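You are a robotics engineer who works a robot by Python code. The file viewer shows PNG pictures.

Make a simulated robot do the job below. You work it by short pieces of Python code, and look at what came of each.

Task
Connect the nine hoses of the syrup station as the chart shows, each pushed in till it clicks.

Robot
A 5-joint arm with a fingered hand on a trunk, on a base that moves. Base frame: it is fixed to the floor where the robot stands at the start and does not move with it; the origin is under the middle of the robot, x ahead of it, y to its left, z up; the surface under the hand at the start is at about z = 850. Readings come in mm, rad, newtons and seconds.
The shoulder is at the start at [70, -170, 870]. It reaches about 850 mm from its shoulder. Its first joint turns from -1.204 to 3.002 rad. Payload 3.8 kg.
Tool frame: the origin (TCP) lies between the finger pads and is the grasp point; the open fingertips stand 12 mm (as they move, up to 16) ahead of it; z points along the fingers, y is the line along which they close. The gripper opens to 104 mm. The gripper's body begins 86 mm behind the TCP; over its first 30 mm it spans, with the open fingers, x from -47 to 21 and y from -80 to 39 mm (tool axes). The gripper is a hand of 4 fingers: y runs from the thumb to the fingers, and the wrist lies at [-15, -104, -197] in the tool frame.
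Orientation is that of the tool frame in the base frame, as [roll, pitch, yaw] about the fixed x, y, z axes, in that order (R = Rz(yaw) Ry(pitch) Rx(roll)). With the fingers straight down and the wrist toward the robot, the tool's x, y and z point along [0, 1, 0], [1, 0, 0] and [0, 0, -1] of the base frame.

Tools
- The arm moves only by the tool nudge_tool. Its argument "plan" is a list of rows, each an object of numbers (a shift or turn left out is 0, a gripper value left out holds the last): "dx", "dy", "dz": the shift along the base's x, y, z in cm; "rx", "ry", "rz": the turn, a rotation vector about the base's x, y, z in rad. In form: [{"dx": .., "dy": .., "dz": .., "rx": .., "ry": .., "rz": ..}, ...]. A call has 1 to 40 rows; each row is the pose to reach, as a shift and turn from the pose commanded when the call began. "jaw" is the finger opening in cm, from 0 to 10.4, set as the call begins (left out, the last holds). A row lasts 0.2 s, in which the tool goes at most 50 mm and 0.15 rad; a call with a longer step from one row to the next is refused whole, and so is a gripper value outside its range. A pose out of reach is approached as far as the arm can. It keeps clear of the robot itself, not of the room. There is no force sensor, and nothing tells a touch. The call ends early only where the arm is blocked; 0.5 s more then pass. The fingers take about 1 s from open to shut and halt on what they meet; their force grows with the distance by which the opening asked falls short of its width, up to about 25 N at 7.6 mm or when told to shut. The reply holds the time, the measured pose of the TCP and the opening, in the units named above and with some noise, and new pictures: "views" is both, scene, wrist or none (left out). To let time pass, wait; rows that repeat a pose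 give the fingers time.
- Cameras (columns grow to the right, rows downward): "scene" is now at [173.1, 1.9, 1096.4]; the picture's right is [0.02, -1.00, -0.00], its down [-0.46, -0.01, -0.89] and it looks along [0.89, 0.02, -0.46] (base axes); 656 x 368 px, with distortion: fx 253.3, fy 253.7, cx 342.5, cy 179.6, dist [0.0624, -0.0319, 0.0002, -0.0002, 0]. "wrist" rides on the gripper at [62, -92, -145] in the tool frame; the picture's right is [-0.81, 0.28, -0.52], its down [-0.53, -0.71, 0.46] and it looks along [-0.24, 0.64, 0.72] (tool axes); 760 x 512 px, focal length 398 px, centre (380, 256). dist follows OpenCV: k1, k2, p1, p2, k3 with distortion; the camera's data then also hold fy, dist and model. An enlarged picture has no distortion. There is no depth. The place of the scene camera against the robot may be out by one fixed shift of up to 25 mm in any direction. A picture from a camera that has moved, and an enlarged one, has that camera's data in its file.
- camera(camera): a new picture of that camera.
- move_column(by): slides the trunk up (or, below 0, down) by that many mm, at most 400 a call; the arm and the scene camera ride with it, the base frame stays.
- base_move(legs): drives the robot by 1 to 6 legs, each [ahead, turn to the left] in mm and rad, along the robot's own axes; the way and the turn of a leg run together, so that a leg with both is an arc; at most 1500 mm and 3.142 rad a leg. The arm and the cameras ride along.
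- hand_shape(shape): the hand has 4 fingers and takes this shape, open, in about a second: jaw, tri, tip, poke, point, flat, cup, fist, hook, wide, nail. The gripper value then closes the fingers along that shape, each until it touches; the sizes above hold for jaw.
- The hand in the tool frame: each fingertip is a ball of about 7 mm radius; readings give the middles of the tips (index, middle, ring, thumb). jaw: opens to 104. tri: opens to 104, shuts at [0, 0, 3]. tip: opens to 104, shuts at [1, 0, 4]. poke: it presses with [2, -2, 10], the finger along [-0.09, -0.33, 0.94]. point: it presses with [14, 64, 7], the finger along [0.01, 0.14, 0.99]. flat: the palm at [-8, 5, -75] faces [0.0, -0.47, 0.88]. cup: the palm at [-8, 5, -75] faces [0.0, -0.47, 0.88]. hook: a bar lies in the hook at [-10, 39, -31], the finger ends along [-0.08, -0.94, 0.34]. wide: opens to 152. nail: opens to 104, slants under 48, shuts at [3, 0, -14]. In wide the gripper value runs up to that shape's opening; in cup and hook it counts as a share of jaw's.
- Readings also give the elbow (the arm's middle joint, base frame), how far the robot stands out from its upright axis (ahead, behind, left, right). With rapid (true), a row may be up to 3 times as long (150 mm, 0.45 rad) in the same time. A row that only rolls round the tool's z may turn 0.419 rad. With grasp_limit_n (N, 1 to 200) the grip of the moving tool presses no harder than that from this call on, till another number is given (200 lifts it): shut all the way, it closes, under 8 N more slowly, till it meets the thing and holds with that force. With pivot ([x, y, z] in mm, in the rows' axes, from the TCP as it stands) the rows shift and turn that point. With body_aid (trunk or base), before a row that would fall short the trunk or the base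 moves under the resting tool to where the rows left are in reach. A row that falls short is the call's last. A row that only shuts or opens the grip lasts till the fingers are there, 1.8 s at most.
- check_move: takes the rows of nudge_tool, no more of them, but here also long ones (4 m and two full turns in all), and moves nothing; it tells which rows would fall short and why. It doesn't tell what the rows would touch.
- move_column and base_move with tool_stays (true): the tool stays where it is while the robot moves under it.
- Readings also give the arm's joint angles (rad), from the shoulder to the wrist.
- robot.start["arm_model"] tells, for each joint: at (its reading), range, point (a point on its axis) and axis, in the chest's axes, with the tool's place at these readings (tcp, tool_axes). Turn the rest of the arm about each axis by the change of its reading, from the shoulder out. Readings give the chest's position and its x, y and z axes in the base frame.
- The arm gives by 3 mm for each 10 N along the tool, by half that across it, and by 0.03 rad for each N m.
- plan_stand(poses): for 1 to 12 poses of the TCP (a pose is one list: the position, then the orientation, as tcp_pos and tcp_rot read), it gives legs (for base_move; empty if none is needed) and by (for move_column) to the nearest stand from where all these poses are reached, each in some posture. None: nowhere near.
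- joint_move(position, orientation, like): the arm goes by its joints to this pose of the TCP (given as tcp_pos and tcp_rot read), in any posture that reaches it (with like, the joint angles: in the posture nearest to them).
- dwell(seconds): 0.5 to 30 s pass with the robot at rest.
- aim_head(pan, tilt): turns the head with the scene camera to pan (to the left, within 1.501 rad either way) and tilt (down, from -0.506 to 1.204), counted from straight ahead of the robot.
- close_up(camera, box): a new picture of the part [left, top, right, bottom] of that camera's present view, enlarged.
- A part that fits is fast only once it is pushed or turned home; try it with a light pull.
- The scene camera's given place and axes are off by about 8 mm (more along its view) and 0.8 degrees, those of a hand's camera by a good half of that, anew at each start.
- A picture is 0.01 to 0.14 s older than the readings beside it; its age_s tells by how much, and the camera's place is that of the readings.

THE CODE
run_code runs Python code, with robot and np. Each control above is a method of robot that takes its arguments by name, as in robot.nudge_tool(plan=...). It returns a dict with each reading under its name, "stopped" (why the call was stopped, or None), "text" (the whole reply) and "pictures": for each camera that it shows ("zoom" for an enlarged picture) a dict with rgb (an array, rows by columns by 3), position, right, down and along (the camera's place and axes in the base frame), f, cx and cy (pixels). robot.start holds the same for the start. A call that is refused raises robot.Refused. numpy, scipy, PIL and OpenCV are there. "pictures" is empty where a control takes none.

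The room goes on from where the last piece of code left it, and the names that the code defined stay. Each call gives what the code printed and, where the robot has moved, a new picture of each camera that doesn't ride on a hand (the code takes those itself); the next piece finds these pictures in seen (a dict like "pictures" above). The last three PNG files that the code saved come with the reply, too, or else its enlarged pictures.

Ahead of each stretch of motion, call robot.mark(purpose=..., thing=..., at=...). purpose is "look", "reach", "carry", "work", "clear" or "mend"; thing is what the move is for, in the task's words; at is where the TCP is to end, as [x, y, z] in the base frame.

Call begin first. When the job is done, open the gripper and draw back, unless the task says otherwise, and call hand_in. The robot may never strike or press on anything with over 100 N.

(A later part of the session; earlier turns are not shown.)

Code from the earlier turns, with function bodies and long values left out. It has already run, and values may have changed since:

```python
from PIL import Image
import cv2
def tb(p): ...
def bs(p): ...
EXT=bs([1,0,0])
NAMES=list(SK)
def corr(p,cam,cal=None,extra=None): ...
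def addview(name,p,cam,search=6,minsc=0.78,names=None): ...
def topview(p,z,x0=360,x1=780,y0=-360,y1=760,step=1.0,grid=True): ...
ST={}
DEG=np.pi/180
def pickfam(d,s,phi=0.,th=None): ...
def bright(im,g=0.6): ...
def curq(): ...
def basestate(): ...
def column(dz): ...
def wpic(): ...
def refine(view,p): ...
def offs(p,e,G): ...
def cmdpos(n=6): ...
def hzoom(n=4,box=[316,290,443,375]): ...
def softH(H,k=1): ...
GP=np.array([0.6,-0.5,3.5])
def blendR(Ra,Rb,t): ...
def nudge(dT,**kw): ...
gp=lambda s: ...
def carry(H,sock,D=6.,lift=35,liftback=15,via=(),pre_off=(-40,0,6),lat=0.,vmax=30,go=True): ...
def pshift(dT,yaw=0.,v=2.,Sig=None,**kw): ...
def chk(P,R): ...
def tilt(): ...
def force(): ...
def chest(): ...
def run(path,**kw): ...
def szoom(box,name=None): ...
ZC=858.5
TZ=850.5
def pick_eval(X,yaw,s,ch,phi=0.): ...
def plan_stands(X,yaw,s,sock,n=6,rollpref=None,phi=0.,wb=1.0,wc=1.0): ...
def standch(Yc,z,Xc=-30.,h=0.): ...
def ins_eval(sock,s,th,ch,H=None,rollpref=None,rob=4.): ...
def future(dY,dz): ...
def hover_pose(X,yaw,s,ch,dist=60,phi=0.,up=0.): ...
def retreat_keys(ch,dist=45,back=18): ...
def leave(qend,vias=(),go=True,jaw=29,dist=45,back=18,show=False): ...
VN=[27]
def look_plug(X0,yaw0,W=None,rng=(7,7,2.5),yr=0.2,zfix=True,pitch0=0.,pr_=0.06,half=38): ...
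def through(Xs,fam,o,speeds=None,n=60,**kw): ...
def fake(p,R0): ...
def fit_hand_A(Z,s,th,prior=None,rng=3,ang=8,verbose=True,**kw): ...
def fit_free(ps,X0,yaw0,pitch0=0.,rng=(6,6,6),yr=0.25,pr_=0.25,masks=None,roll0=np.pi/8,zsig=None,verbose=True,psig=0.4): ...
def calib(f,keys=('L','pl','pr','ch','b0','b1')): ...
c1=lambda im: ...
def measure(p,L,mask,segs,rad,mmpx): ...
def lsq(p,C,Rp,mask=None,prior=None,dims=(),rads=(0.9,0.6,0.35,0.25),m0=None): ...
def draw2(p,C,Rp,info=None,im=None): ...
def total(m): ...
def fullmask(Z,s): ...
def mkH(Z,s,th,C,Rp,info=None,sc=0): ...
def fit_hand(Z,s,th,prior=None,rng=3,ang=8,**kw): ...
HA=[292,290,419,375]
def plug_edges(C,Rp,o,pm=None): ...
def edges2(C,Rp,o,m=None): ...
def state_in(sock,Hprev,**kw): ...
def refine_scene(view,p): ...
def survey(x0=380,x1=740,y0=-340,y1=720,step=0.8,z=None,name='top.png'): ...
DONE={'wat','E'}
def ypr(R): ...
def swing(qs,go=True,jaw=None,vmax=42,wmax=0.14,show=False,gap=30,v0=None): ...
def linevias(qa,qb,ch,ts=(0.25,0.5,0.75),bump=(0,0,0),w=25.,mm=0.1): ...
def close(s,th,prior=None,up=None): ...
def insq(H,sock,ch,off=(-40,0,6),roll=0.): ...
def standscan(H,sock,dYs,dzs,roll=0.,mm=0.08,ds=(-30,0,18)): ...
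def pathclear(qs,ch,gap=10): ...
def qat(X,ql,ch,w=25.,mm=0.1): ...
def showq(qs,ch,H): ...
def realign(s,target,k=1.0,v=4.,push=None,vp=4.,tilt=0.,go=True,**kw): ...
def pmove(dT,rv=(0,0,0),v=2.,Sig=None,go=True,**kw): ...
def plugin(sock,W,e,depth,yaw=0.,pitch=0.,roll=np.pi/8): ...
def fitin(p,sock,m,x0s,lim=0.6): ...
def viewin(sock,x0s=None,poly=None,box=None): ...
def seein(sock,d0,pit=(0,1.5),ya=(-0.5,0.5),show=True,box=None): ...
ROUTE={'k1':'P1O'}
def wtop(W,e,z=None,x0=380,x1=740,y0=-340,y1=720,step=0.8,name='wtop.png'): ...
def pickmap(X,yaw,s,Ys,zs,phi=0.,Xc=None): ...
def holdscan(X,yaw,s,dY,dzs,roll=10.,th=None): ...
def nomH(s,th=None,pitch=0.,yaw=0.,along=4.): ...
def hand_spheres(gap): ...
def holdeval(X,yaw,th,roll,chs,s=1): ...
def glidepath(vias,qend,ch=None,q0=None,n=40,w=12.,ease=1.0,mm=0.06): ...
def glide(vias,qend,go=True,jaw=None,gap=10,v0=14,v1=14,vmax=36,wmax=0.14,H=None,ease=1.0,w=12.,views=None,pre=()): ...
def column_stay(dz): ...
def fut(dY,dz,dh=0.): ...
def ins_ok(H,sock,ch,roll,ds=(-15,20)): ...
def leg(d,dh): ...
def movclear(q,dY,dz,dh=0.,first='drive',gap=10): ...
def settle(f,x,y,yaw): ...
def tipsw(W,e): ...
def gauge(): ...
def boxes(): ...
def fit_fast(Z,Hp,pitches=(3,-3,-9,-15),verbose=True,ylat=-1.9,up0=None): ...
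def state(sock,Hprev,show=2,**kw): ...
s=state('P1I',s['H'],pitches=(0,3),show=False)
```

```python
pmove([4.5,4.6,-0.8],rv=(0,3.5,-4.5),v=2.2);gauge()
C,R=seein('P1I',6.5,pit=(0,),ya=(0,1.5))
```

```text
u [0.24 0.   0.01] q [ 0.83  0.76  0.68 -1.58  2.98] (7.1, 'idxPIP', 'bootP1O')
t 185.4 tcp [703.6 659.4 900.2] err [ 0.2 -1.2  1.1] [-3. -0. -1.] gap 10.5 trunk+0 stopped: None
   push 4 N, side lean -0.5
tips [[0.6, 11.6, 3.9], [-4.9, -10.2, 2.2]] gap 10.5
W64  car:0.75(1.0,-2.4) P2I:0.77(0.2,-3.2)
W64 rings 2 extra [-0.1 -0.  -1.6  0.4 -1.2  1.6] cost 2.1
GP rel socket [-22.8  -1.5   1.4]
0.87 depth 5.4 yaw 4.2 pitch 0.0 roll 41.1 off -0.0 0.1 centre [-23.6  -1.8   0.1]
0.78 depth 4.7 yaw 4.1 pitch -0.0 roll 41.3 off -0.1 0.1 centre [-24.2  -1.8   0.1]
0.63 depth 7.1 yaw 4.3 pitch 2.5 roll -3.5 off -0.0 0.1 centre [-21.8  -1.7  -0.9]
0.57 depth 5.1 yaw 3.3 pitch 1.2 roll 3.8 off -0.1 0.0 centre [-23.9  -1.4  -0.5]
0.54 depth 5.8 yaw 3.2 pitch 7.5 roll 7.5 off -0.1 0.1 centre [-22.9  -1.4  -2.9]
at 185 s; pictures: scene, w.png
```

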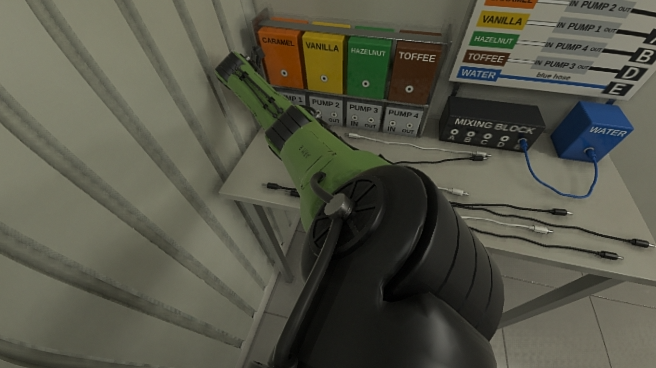

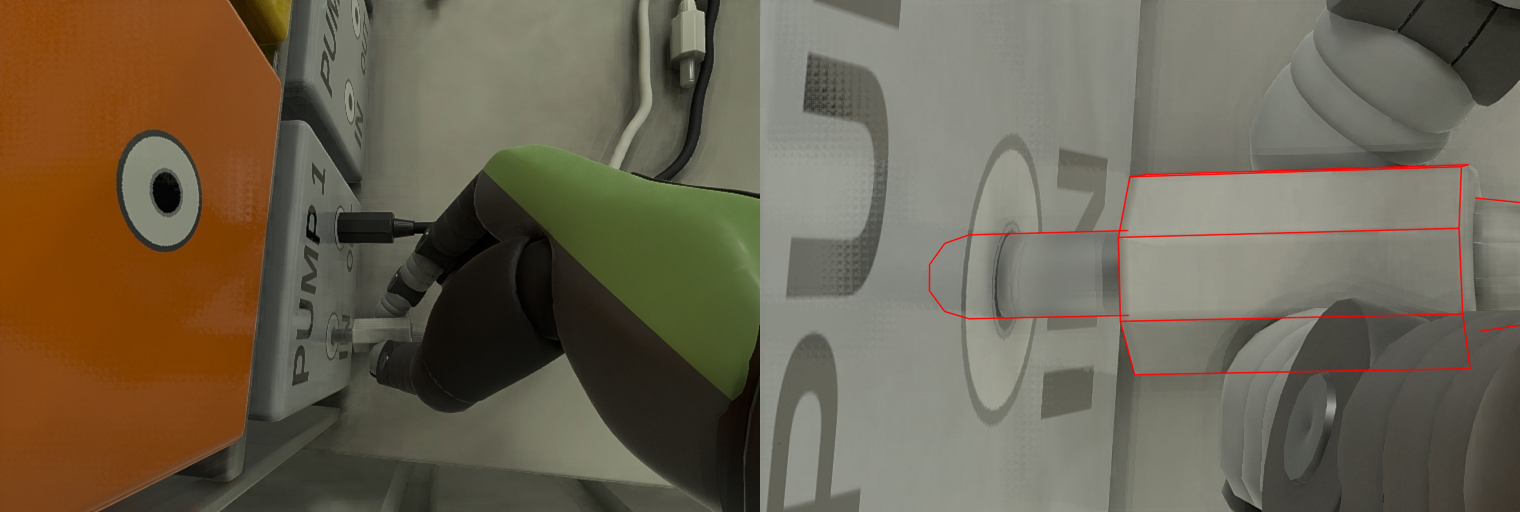

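```python
pmove([3.5,3.2,-1.2],v=2.2);gauge()
C,R=seein('P1I',(7,10),pit=(0,),ya=(0.5,))
```

```text
u [0.1 0.  0. ] q [ 0.85  0.75  0.64 -1.55  2.98] (6.2, 'idxPIP', 'bootP1O')
t 186.3 tcp [706.3 662.3 897.3] err [-0.6 -1.4 -0.5] [-5. -2. -5.] gap 9.7 trunk+0 stopped: None
   push 4 N, side lean -0.7
tips [[0.6, 11.6, 3.9], [-4.0, -9.6, 1.9]] gap 9.7
W65  car:0.82(1.0,0.0) P2I:0.81(2.4,1.4)
W65 rings 2 extra [-1.5  0.1 -0.7 -0.6 -0.5  0.7] cost 2.2
GP rel socket [-19.3   0.1   0.4]
0.70 depth 8.1 yaw 2.1 pitch 5.2 roll 43.2 off 0.3 0.1 centre [-20.8  -0.5  -1.7]
0.66 depth 8.1 yaw 1.5 pitch 0.3 roll -2.6 off 0.2 0.1 centre [-20.9  -0.4  -0. ]
0.54 depth 9.6 yaw 2.0 pitch 1.5 roll -2.1 off 0.3 0.1 centre [-19.4  -0.4  -0.4]
0.54 depth 8.2 yaw 1.0 pitch 5.2 roll 7.4 off 0.3 0.1 centre [-20.7  -0.1  -1.7]
0.42 depth 9.9 yaw 1.0 pitch 3.6 roll 7.1 off 0.3 -0.0 centre [-19.1  -0.   -1.2]
at 186 s; pictures: scene, w.png
```

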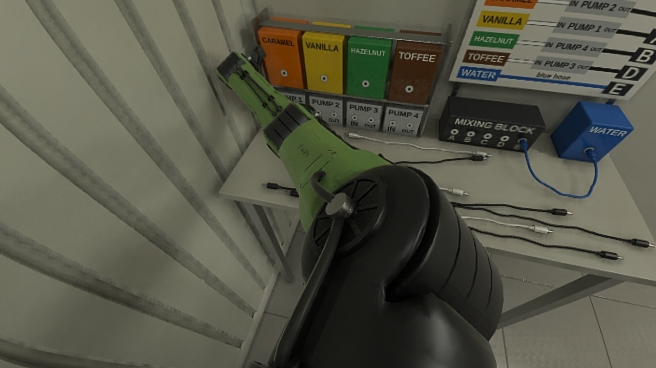

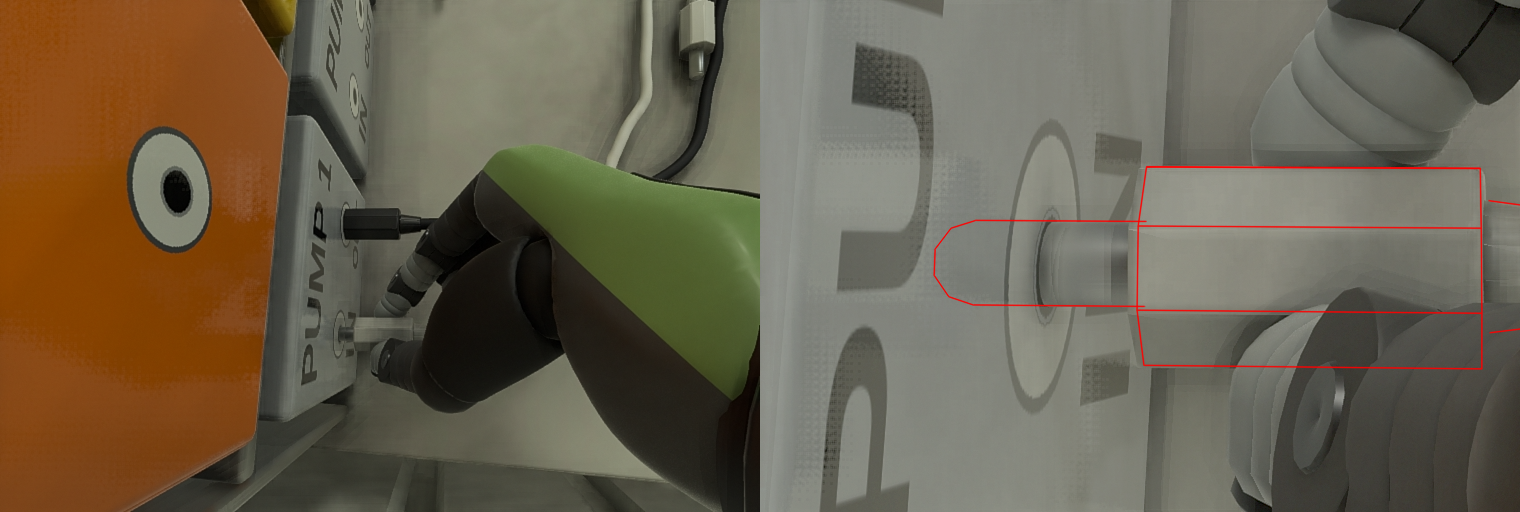

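```python
pmove([14,1.2,-0.7],v=3.5,jaw=0);gauge()
C,R=seein('P1I',(13,16),pit=(0,),ya=(0,))
```

```text
u [ 0.21 -0.    0.01] q [ 0.9   0.77  0.54 -1.46  2.96] (4.3, 'idxPIP', 'bootP1O')
t 187.8 tcp [715.8 663.3 898. ] err [-5.1 -1.6  0.9] [-9.  7. -6.] gap 10.2 trunk+0 stopped: None
   push 21 N, side lean -1.3
tips [[0.8, 12.9, 4.6], [-6.3, -8.9, 1.2]] gap 10.2
W66  car:0.74(0.6,-1.4) P2I:0.77(0.2,-1.4)
W66 rings 2 extra [ 0.1  0.5 -2.5  0.5 -0.8  0.5] cost 2.4
GP rel socket [-10.4   1.6   0.8]
0.44 depth 13.2 yaw 0.1 pitch -0.1 roll -0.7 off 0.3 0.1 centre [-15.8   0.2   0.1]
0.40 depth 13.9 yaw -0.1 pitch 0.8 roll 5.2 off 0.5 0.1 centre [-15.1   0.5  -0.1]
0.35 depth 16.5 yaw -0.4 pitch 0.8 roll -0.4 off 0.2 -0.1 centre [-12.5   0.3  -0.2]
0.31 depth 16.9 yaw 0.6 pitch 3.5 roll 0.1 off 0.4 0.0 centre [-12.    0.3  -0.7]
0.23 depth 13.8 yaw 2.0 pitch 1.6 roll 33.7 off -0.0 0.1 centre [-15.2  -0.5  -0.3]
at 188 s; pictures: scene, w.png
```

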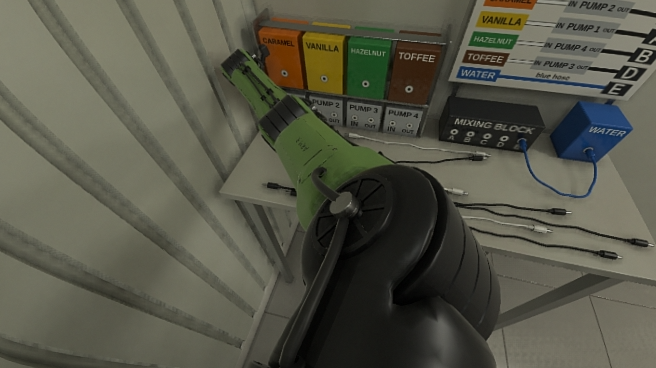

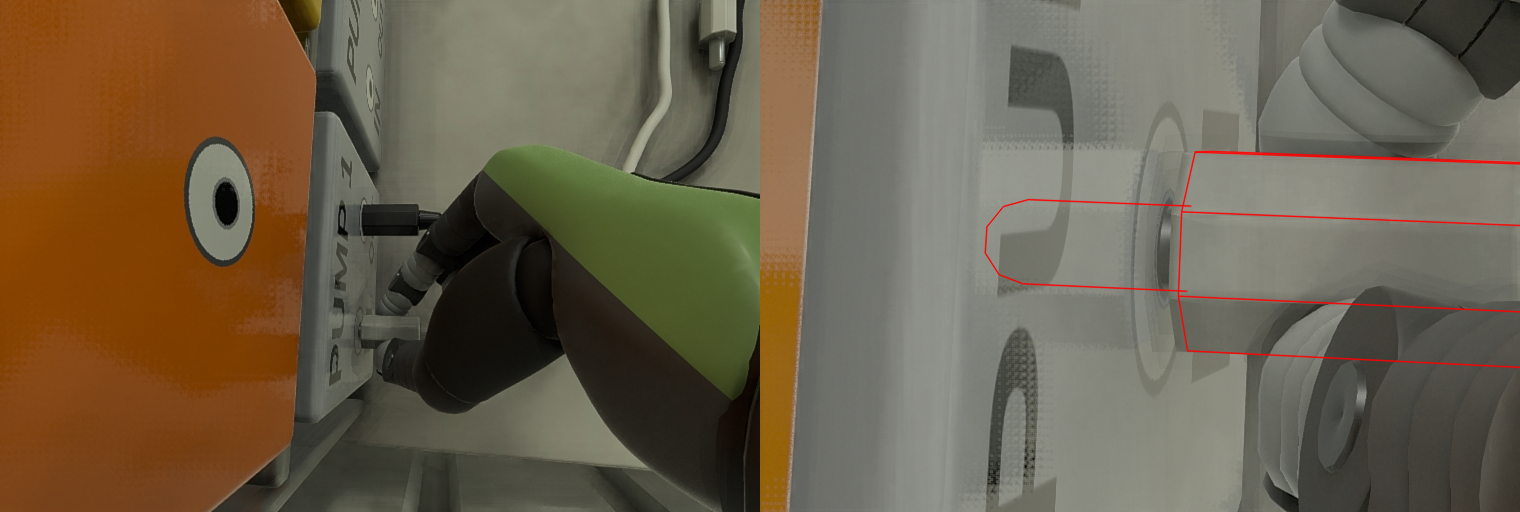

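```python
pmove([2.5,-2.5,-0.3],v=1.5);gauge()
W=wpic();Z=hzoom(1,HA);Image.fromarray(np.hstack([W['rgb'],bright(Z['rgb'])])).save('w.png')
```

```text
u [ 0.01 -0.    0.  ] q [ 0.91  0.77  0.52 -1.45  2.95] (2.1, 'idxPIP', 'plugP1O')
t 188.6 tcp [717.9 663.1 898.5] err [-5.5  0.7  1.7] [-9.  6. -3.] gap 10.1 trunk+0 stopped: None
   push 26 N, side lean -1.1
tips [[0.8, 12.9, 4.6], [-6.3, -8.9, 1.2]] gap 10.1
at 189 s; pictures: scene, w.png
```

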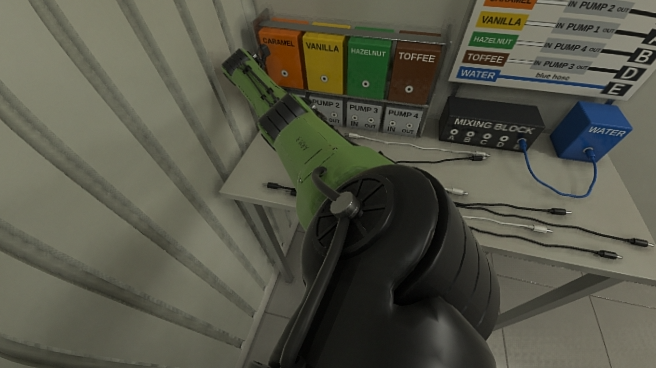

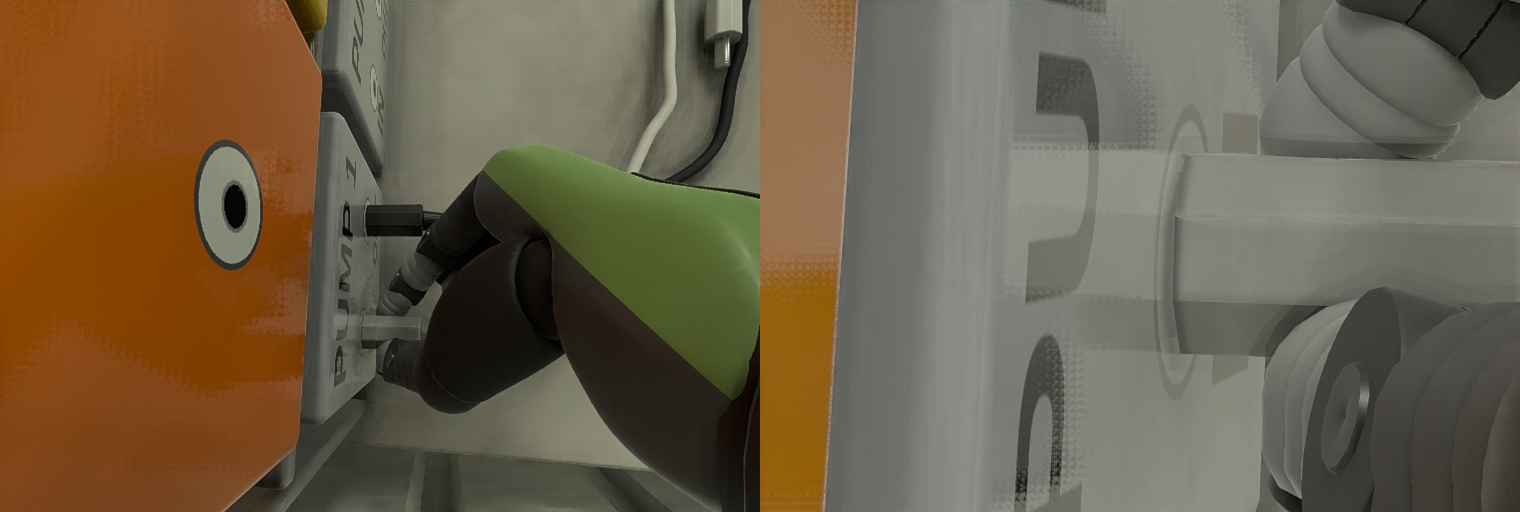

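```python
pmove([-13,0,-0.3],v=4.5);gauge()
def flush(sock,box=None,depths=(16,),show=True):
    W=wpic();Z=hzoom(1,box or HA);VN[0]+=1;name='W%d'%VN[0]
    addview(name,W,'wrist',names=[n for n in NAMES if n not in DONE and n!=sock],search=5,minsc=0.68);e=refine(name,W);p=corr(Z,'wrist',extra=e)
    im=bright(Z['rgb'],0.9);Image.fromarray(np.hstack([W['rgb'],im])).save('w.png');return W,e
W,e=flush('P1I')
```

```text
u [-0.22 -0.   -0.01] q [ 0.85  0.76  0.63 -1.54  2.97] (4.5, 'idxPIP', 'bootP1O')
t 189.7 tcp [713.8 661.7 897.1] err [ 3.4 -0.8  0.6] [ 9. -4. -2.] gap 9.7 trunk+0 stopped: None
   push -5 N, side lean -0.2
tips [[0.3, 12.3, 3.6], [-4.5, -10.8, 1.5]] gap 9.7
W67  car:0.73(0.8,-1.2) P2I:0.77(0.4,-1.4)
W67 rings 2 extra [ 0.1 -0.  -1.6  0.2 -0.9  0.6] cost 2.1
at 190 s; pictures: scene, w.png
```

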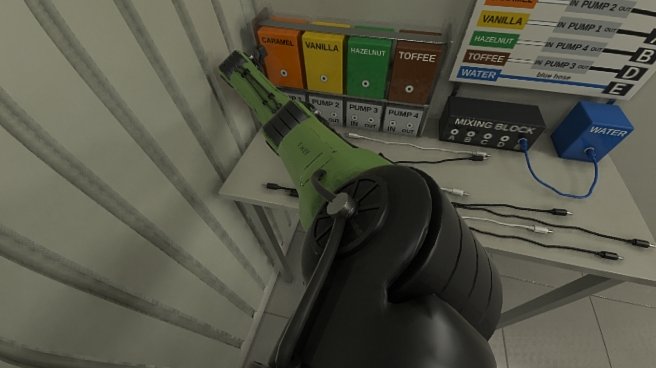

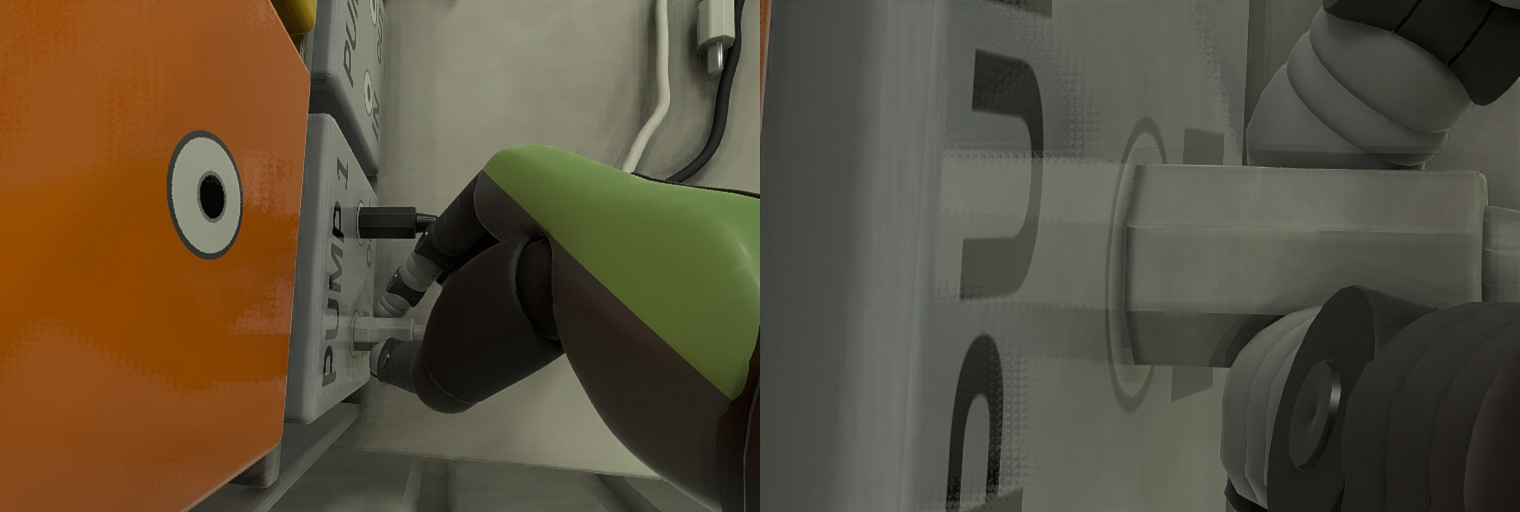

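```python
DONE.add('P1I');ROUTE['w1']='P1I'
wtop(W,e,y0=200,y1=720,x0=420)
Z3=robot.close_up(camera='wrist',box=[560,0,760,200])['pictures']['zoom'];Image.fromarray(bright(Z3['rgb'])).save('z.png')
tl=survey()
```

```text
survey rings 13 [ 0.1 -0.7 -0.4  3.5 -1.4 -0.4] pixel->table: X=740-0.8*v, Y=720-0.8*u
at 190 s; pictures: wtop.png, z.png, top.png
```

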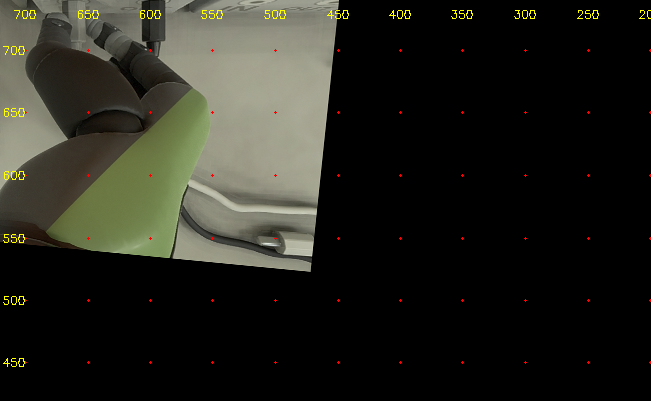

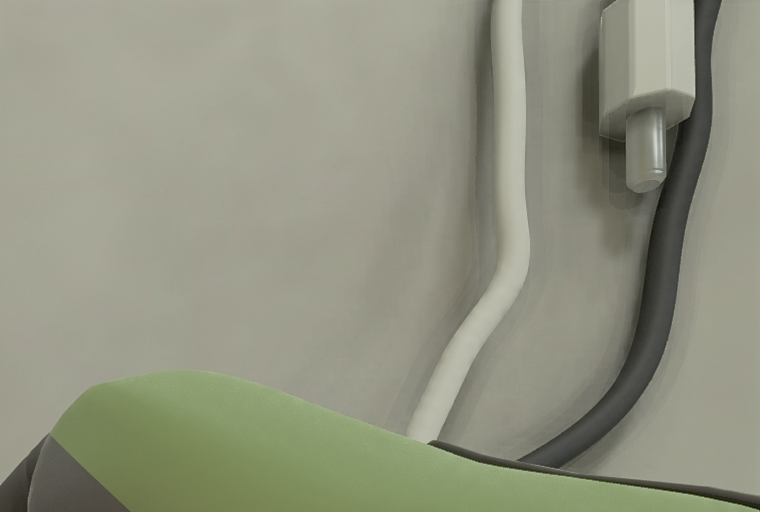

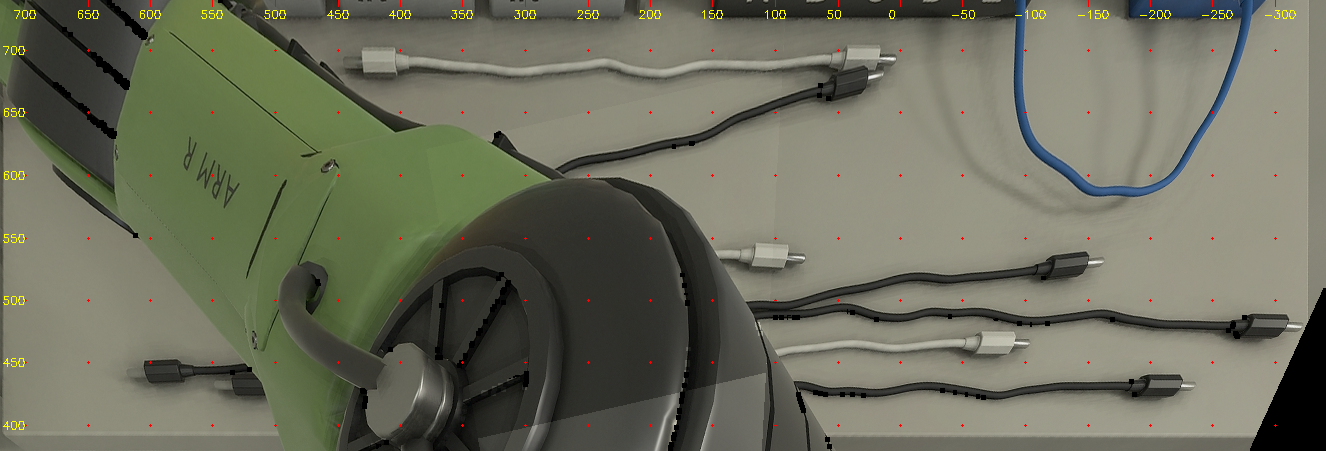

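```python
robot.mark(purpose='clear',thing='white hose plug in PUMP 1 IN',at=[float(v) for v in ST['P']+bs([-45,0,35])])
r=leave(None,jaw=28,show=True)
W0=wpic()
THING='next white hose plug (left end)'
robot.mark(purpose='reach',thing=THING,at=[float(v) for v in bs([546,484,ZC+3])])
column(120)
W1=wpic()
print(movclear(curq(),-150,0,5.1*DEG,gap=28))
Image.fromarray(np.hstack([W0['rgb'],W1['rgb']])).save('w.png')
```

```text
rows 2 min clear (10.4, 'wrist', 'left') min margin 0.03
[710 662 897] [693 659 910] [668 653 930]
t 192.0 tcp [667.1 652.2 928.2] err [-1.3 -0.7 -1.4] [-1.  4.  1.] gap 28.3 trunk+0 stopped: None
   push -1 N, side lean 0.1
t 194.1 chest z 1355.0 tcp [ 668.7  652.8 1047.6] tcp-cmd (array([ 0.8, -0.8, -1.3]), array([-0.,  3., -0.])) None
(9.7, 'wrist', 'left')
at 194 s; pictures: scene, w.png
```

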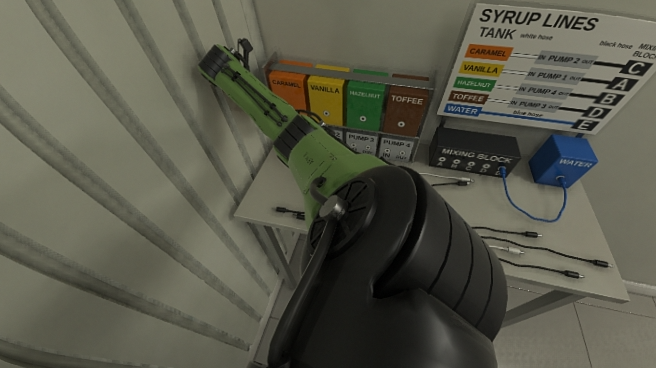

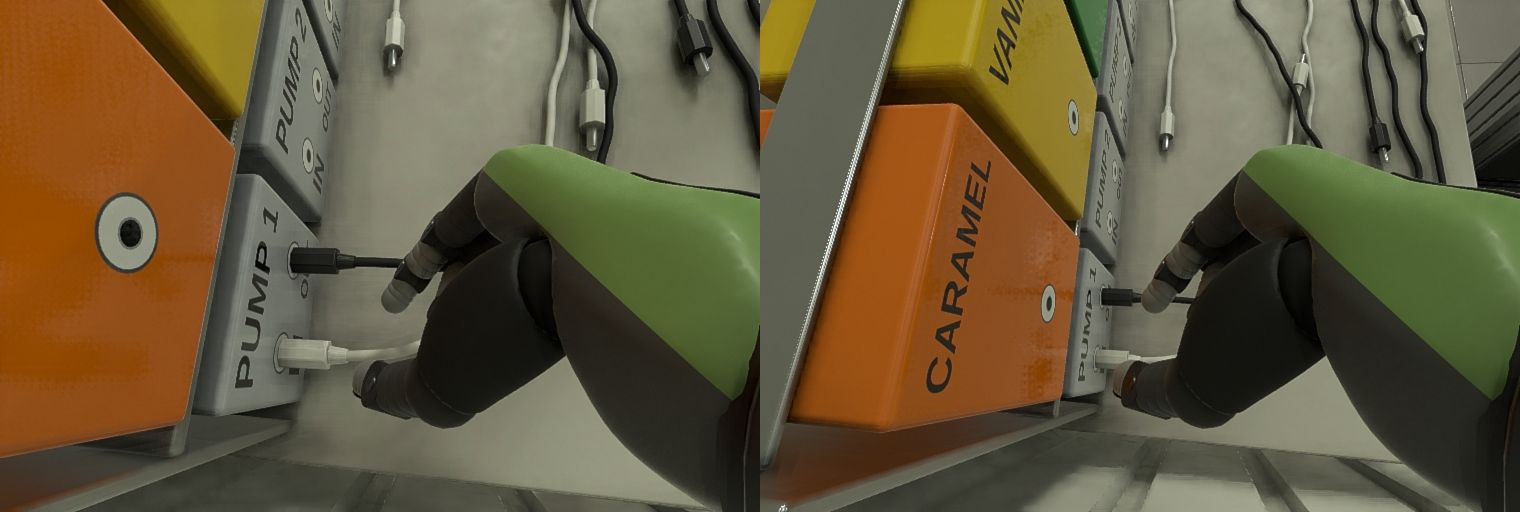

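```python
Z3=robot.close_up(camera='wrist',box=[450,0,650,150])['pictures']['zoom'];Image.fromarray(bright(Z3['rgb'])).save('z.png')
VN[0]+=1;name='W%d'%VN[0];addview(name,W1,'wrist',names=[n for n in NAMES if n not in DONE],search=5,minsc=0.68);e1=refine(name,W1)
a=topview(corr(Z3,'wrist',extra=e1),TZ+5,400,740,150,720,0.5,grid=False);b=topview(corr(W0,'wrist'),TZ+5,400,740,150,720,0.5,grid=False)
def mosaic(views,z=None,x0=400,x1=740,y0=150,y1=720,step=0.5,name='wtop.png'):
    im=None
    for p_ in views:
        a=topview(p_,TZ+5 if z is None else z,x0,x1,y0,y1,step,grid=False);ok=cv2.erode((a.sum(2)>0).astype(np.uint8),np.ones((5,5),np.uint8))>0
        im=a*ok[...,None] if im is None else np.where((im.sum(2)==0)[...,None]&ok[...,None],a,im)
    im=np.ascontiguousarray(bright(im,0.75))
    for Y in range(int(np.ceil(y0/50)*50),int(y1)+1,50):
        u=int(round((y1-Y)/step));cv2.putText(im,str(Y),(u-12,18),0,0.38,(255,255,0),1)
        for X in range(int(np.ceil(x0/50)*50),int(x1)+1,50):cv2.circle(im,(u,int(round((x1-X)/step))),1,(255,0,0),-1)
    for X in range(int(np.ceil(x0/50)*50),int(x1)+1,50):
        v=int(round((x1-X)/step));cv2.putText(im,str(X),(2,v+4),0,0.38,(255,255,0),1)
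    Image.fromarray(im).save(name)
mosaic([corr(W0,'wrist'),corr(Z3,'wrist',extra=e1),corr(W1,'wrist',extra=e1)])
```

```text
W69  car:0.83(3.0,-1.4) van:0.87(2.8,-1.0) P2I:0.78(3.2,-0.8) P2O:0.79(3.2,-0.8) P3O:0.71(3.6,-0.4)
W69 rings 5 extra [-1.5  0.6 -1.7  0.1 -2.6  0.4] cost 4.1
at 194 s; pictures: z.png, wtop.png
```

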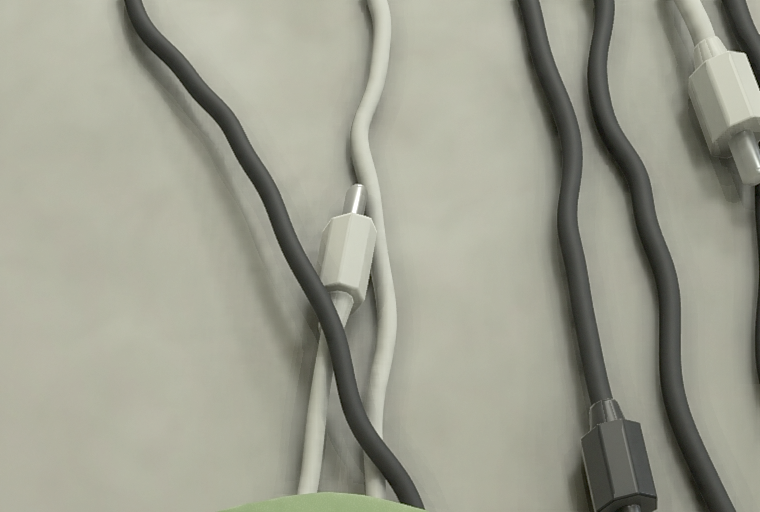

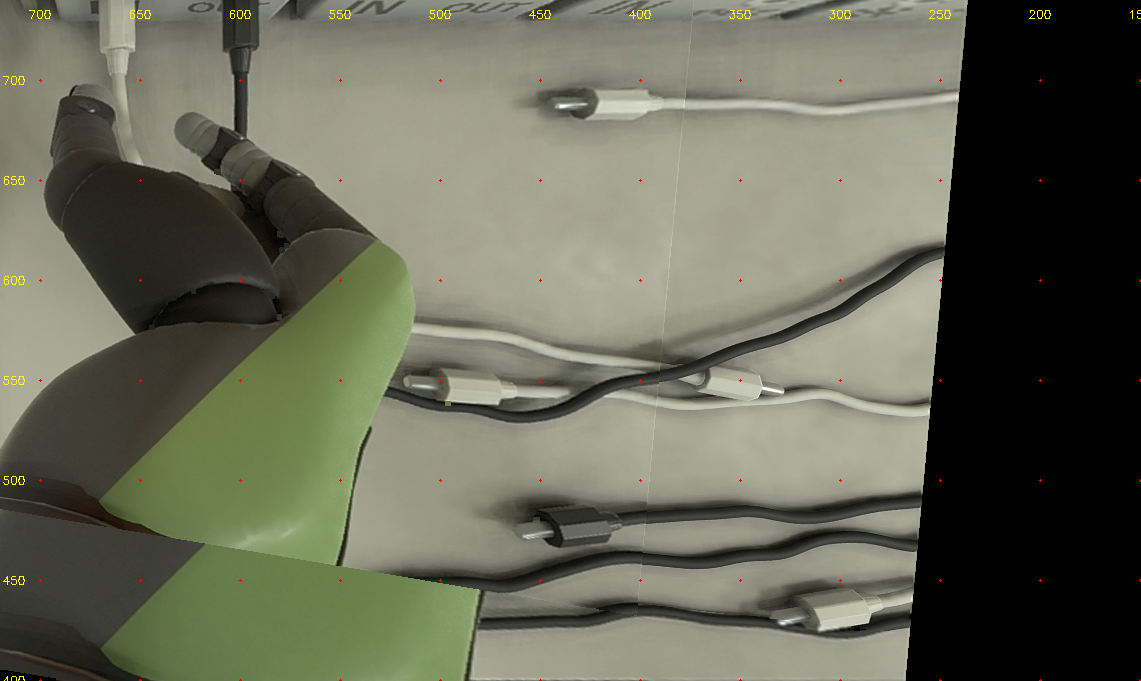

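```python
def combo(X,yaw,s,sock,dYs,dhs,dzs,phi=0.,roll=10,pits=(3,-7),n=12,cmax=2.5,clmin=3):
    out=[]
    for dh in dhs:
      for dY in dYs:
        for dz in dzs:
            if chest()[0][2]+dz>1484:continue
            ch=fut(dY,dz,dh*DEG);a=pick_eval(X,yaw,s,ch,phi*DEG)
            if a is None or a['cost']>cmax:continue
            b=[ins_ok(nomH(s,a['th']*DEG,pitch=p_),sock,ch,roll) for p_ in pits]
            if None in b or min(x['m'] for x in b)<0.07 or min(x['cl'][0] for x in b)<clmin or min(x['q3'] for x in b)<0.4:continue
            out.append((a['cost']+((b[0]['roll']-roll)/12)**2+max(0,0.2-min(x['m'] for x in b))**2*40+abs(dh)/30,dY,dh,dz,a,b))
    out.sort(key=lambda t:t[0])
    for c,dY,dh,dz,a,b in out[:n]:print('%.1f dY %d dh %d dz %d pick'%(c,dY,dh,dz),a['dev'],a['q'],'ins',[(x['roll'],x['q3'],x['m'],x['cl']) for x in b])
    return out
print(basestate(),chest()[0][2])
o=combo([546,485],90*DEG,1,'P2I',range(-420,1,30),(-25,-15,-5,5,15),range(-180,61,30),phi=2)
```

```text
(np.float64(-23.357373312485024), np.float64(236.05371340426146), np.float64(-0.08868737284149297)) 1355.0
at 194 s; pictures: none, as the robot has not moved
```

```python
def insmap(s,sock,Ys,zs,Xc=None,h=0.,roll=10,pits=(3,-7),th=None):
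    Xc=basestate()[0] if Xc is None else Xc
    print('      '+' '.join('%7d'%y for y in Ys))
    for z in zs:
        row=[]
        for y in Ys:
            ch=standch(y,z,Xc,h);b=[ins_ok(nomH(s,th,pitch=p_),sock,ch,roll) for p_ in pits]
            bad=None in b or min(x['m'] for x in b)<0.05 or min(x['q3'] for x in b)<0.35
            row.append('      .' if bad else '%3d/%3d'%(b[0]['roll'],min(x['cl'][0] for x in b)))
        print('%5d '%z+' '.join(row))
insmap(1,'P2I',range(60,330,30),range(1385,1200,-30),Xc=-26)
pickmap([546,485],np.pi/2,1,np.arange(-40,200,20),np.arange(1415,1260,-30),phi=2*DEG,Xc=-29)
```

```text
60      90     120     150     180     210     240     270     300
 1385       .       .       .       .       .       .       .       .       .
 1355       .       .       .       .       .       .       .       .  -3/  5
 1325       .       .       .       .       .       .   4/  5  -1/  5  -6/  5
 1295       .       .       .       .       .   8/  5   2/  5  -4/  5  -9/  5
 1265       .       .       .       .  12/  5   6/  5   0/  5       .       .
 1235       .       .       .       .  10/  5   4/  5       .       .       .
 1205       .       .       .  16/  5       .       .       .       .       .
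       -40  -20    0   20   40   60   80  100  120  140  160  180
 1415  3.6  2.2  1.3  0.9  0.8  0.8  1.0  1.4  2.2  3.2  4.8  6.9
 1385  0.4  0.0  0.0  0.0  0.0  0.0  0.0  0.1  0.5  1.3  2.6  5.0
 1355  0.5  1.1  1.6  1.7  1.5  1.1  0.6  0.2  0.4    .    .    .
 1325  4.0  5.3  5.9  5.7  4.9  3.7    .    .    .    .    .    .
 1295    .    .    .    .    .    .    .    .    .    .    .    .
 1265    .    .    .    .    .    .    .    .    .    .    .    .
at 194 s; pictures: none, as the robot has not moved
```

```python
for h in (-10,-20):
    print(h);insmap(1,'P2I',range(90,330,30),range(1415,1250,-30),Xc=-20,h=h*DEG)
print(robot.start['text'][:1200])
```

```text
-10
           90     120     150     180     210     240     270     300
 1415       .       .       .       .       .       .       .       .
 1385       .       .       .       .       .       .  17/  5  12/  5
 1355       .       .       .       .       .  19/  5  14/  5   9/  5
 1325       .       .       .       .       .  17/  5  12/  5   7/  5
 1295       .       .       .       .  20/  5  15/  5  10/  5   5/  5
 1265       .       .       .       .  19/  5  14/  5       .       .
-20
           90     120     150     180     210     240     270     300
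 1415       .       .       .       .       .       .       .       .
 1385       .       .       .       .       .       .       .  25/  5
 1355       .       .       .       .       .       .  28/  5  23/  5
 1325       .       .       .       .       .       .  26/  5  21/  5
 1295       .       .       .       .       .  29/  5  24/  5  20/  5
 1265       .       .       .       .  32/  5  28/  5  23/  5  19/  5
time_s: 0.0
tcp_pos: [596.7, -50.4, 1120.9]
tcp_rot: [-3.139, 0.0, 1.571]
finger_gap: 103.6
shape: jaw
fingertips: [[5.9, 57.8, 3.4], [-11.6, 58.4, 4.3], [-28.2, 59.2, 0.2], [-0.6, -58.4, 1.4]]
joint angles: [2.217, -0.171, 0.0, 0.367, 0.0, -1.937, 0.171]
elbow: [321.6, -111.9, 1094.9]
trunk travel left (down, up): [-323.0, 617.0]
robot x, y, heading: [0.0, 1.7, -0.002]
stands out: [672.0, 272.0, 309.0, 309.0]
chest position: [0.9, 1.0, 869.6]
chest axes: [[1.0, 0.0, 0.0], [0.0, 1.0, 0.0001], [0.0, -0.0001, 1.0]]
head pan, tilt: [0.017, 0.475]
at 194 s; pictures: none, as the robot has not moved
```

```python
leg(-132,5.1*DEG)
W2=wpic()
hov,fin=hover_pose([553,515],np.pi/2,1,chest(),dist=55,phi=2*DEG,up=0);print(tb(hov['P']),hov['q'].round(2),fin['q'].round(2),(fin['u']*[3,1,1.5]).round(1))
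_=glide([],hov['q'],go=False,gap=20,vmax=42,v0=25,v1=16)
Image.fromarray(W2['rgb']).save('w.png')
```

```text
t 196.1 base [-30.684 102.211  -0.002] tcp [ 623.5  577.7 1048.2] tcp-cmd (array([ 0.8,  0.6, -0.6]), array([-3.,  1., -0.])) gap 28.3 None
[554.684 477.095 905.41 ] [-0.62  1.15  1.65 -0.77  2.63] [-0.32  0.89  1.45 -0.73  2.26] [-3.  -0.5 -0.2]
rows 13 min clear (61.6, 'ringKn', 'table') min margin 0.11
   [ 622.  574. 1040.] [ 0.69  0.76  1.01 -1.86  2.94]  [-0.02 -0.91 -0.42]
   [ 609.  556. 1014.] [ 0.43  0.78  1.27 -1.82  2.86]  [ 0.23 -0.92 -0.33]
   [599. 542. 993.] [ 0.18  0.82  1.47 -1.7   2.81]  [ 0.48 -0.84 -0.25]
   [590. 529. 974.] [-0.05  0.89  1.6  -1.51  2.78]  [ 0.69 -0.7  -0.17]
   [580. 515. 954.] [-0.26  0.97  1.68 -1.29  2.76]  [ 0.86 -0.51 -0.09]
   [568. 500. 932.] [-0.45  1.06  1.69 -1.06  2.72]  [ 0.96 -0.28 -0.04]
   [556. 483. 907.] [-0.6   1.14  1.66 -0.81  2.65]  [ 1.   -0.03 -0.03]
at 196 s; pictures: scene, w.png
```

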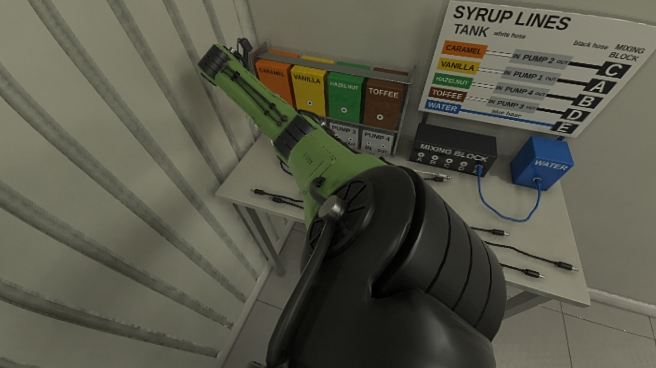

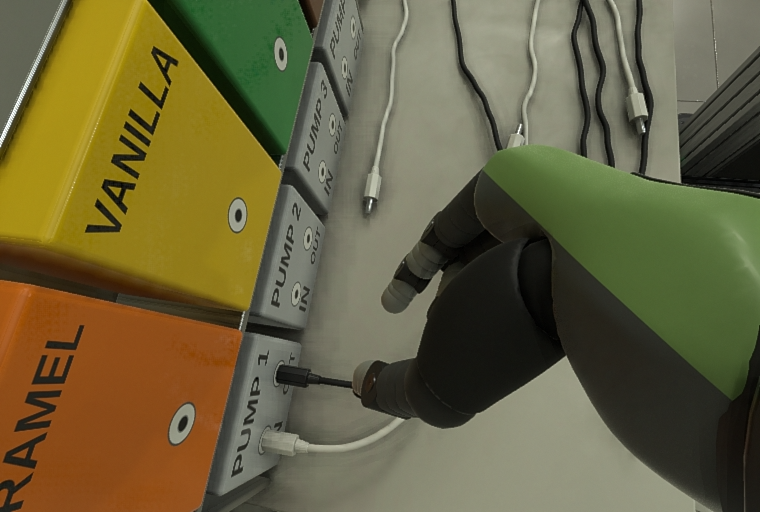

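```python
r=glide([],hov['q'],gap=5,vmax=42,v0=25,v1=16,jaw=2);gauge()
def wview(minsc=0.68):
    W=wpic();VN[0]+=1;name='W%d'%VN[0];addview(name,W,'wrist',names=[n for n in NAMES if n not in DONE],search=5,minsc=minsc);return W,refine(name,W)
W,e=wview()
Z3=robot.close_up(camera='wrist',box=[200,250,500,452])['pictures']['zoom']
Image.fromarray(np.hstack([W['rgb'],bright(Z3['rgb'])])).save('w.png')
mosaic([corr(Z3,'wrist',extra=e),corr(W,'wrist',extra=e)],z=TZ+3,x0=490,x1=660,y0=400,y1=660,step=0.25)
```

```text
rows 13 min clear (63.2, 'idxDIP', 'table') min margin 0.11
t 199.3 tcp [554.  476.6 907.1] err [-0.7 -0.6  1.6] [ 0.  1. -0.] gap 0.0 trunk+0 stopped: None
   push 0 N, side lean 0.0
tips [[4.7, -11.9, -3.4], [-5.9, 5.9, -1.3]] gap 0.0
W70  P2I:0.81(-0.4,-1.2) P2O:0.79(-0.4,-1.2) P3O:0.78(-0.8,-1.0) P4I:0.80(-0.8,-0.8)
W70 rings 4 extra [ 1.2 -1.3 -0.1  0.3  0.3  0.5] cost 0.6
at 199 s; pictures: scene, w.png, wtop.png
```

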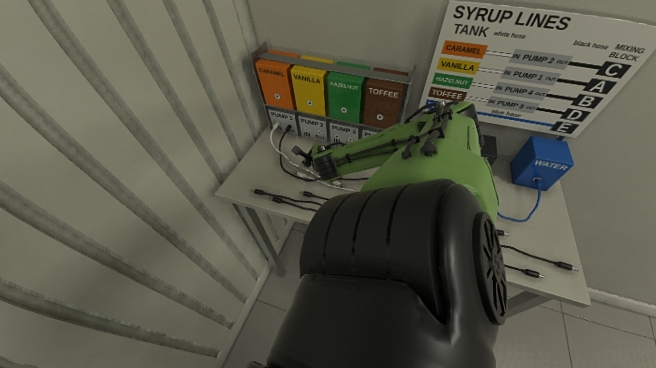

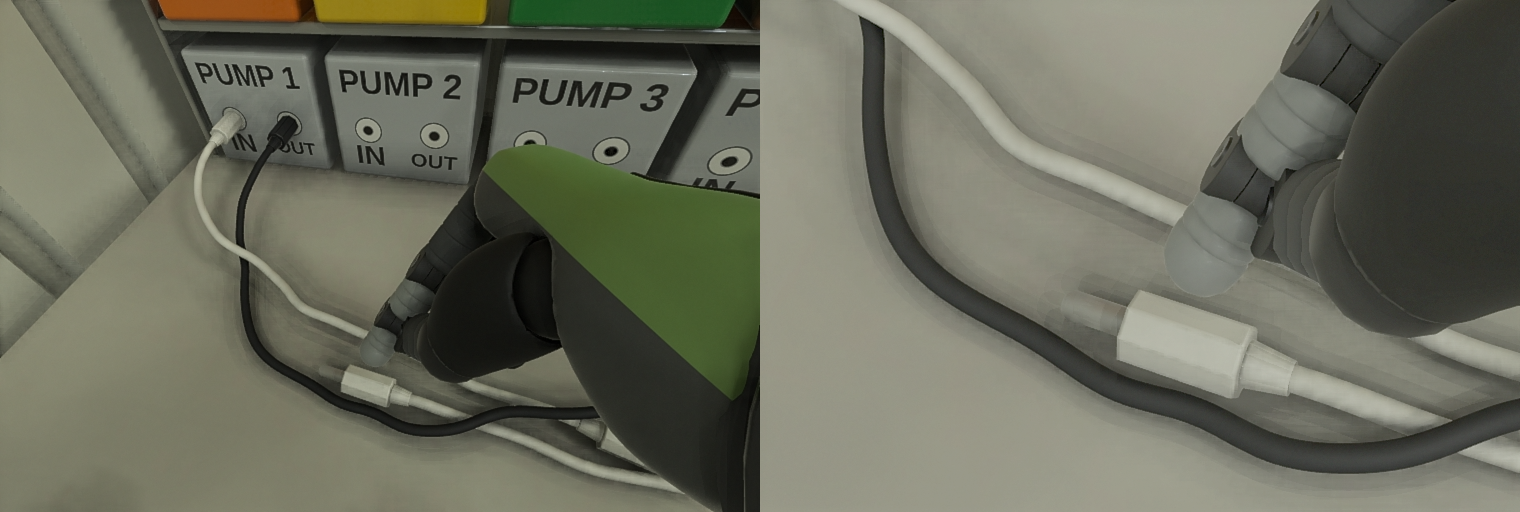

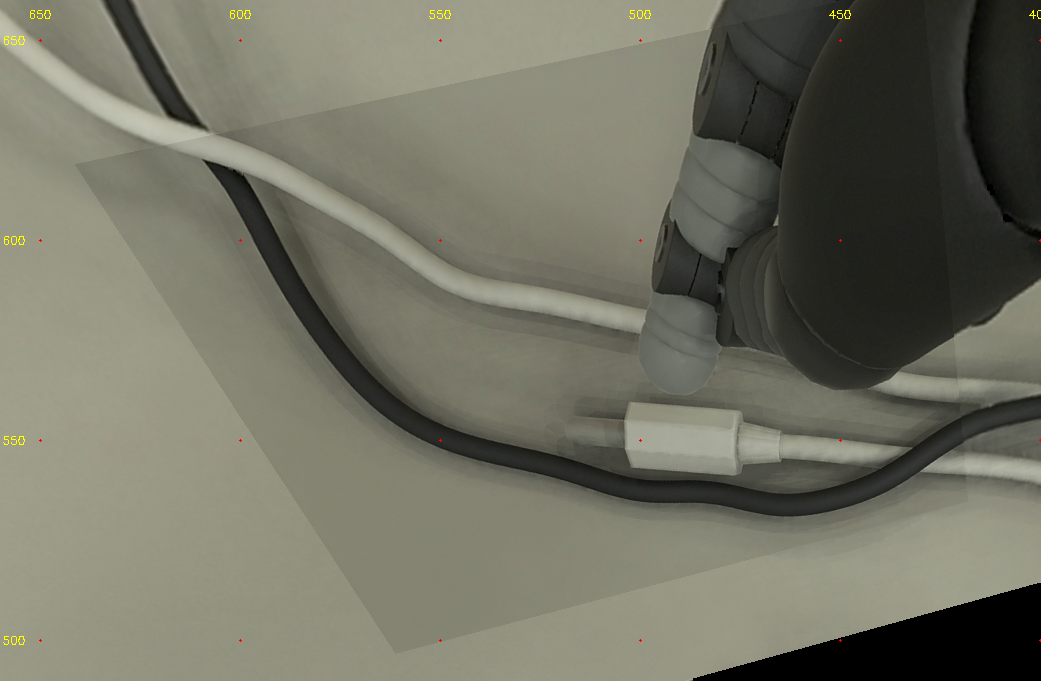

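```python
f=look_plug([548,488],90*DEG,W=W)
o,_=offs(f['W'],f['e'],GP);fam=pickfam(bs([0,1,0]),1,2*DEG)
r=through([bs([563.5,520,884])],fam,o,speeds=lambda X:16,jaw=16);gauge()
W,e=wview()
Z3=robot.close_up(camera='wrist',box=[230,250,500,432])['pictures']['zoom']
Image.fromarray(np.hstack([f['im'],bright(Z3['rgb'])])).save('w.png')
mosaic([corr(Z3,'wrist',extra=e),corr(W,'wrist',extra=e)],z=TZ+3,x0=490,x1=660,y0=400,y1=660,step=0.25)
```

```text
W71  P2I:0.81(-0.4,-1.2) P2O:0.79(-0.4,-1.2) P3O:0.78(-0.8,-1.0) P4I:0.80(-0.8,-0.8)
W71 rings 4 extra [ 1.2 -1.3 -0.1  0.3  0.3  0.5] cost 0.6
plug at [548.3 487.2 858.6] yaw 85.2 pitch -0.6 roll 23.1 score 1.09
rows 5 min clear (37.8, 'ringKn', 'table') min margin 0.42
theta 38.9 [-0.34  0.94  1.47 -0.71  2.34]
t 200.8 tcp [563.3 518.  884.7] err [ 0.1 -0.6 -0.7] [ 2.  3. -1.] gap 16.0 trunk+0 stopped: None
   push -0 N, side lean -0.2
tips [[-0.5, 14.4, 4.1], [-0.2, -16.0, 2.8]] gap 16.0
W72  P2I:0.82(0.6,0.0) P2O:0.81(0.6,0.0) P3I:0.81(0.6,-0.2) P3O:0.80(0.4,-0.2)
W72 rings 4 extra [-1.  -0.2 -0.4  0.1 -0.3 -0.1] cost 0.9
at 201 s; pictures: scene, w.png, wtop.png
```

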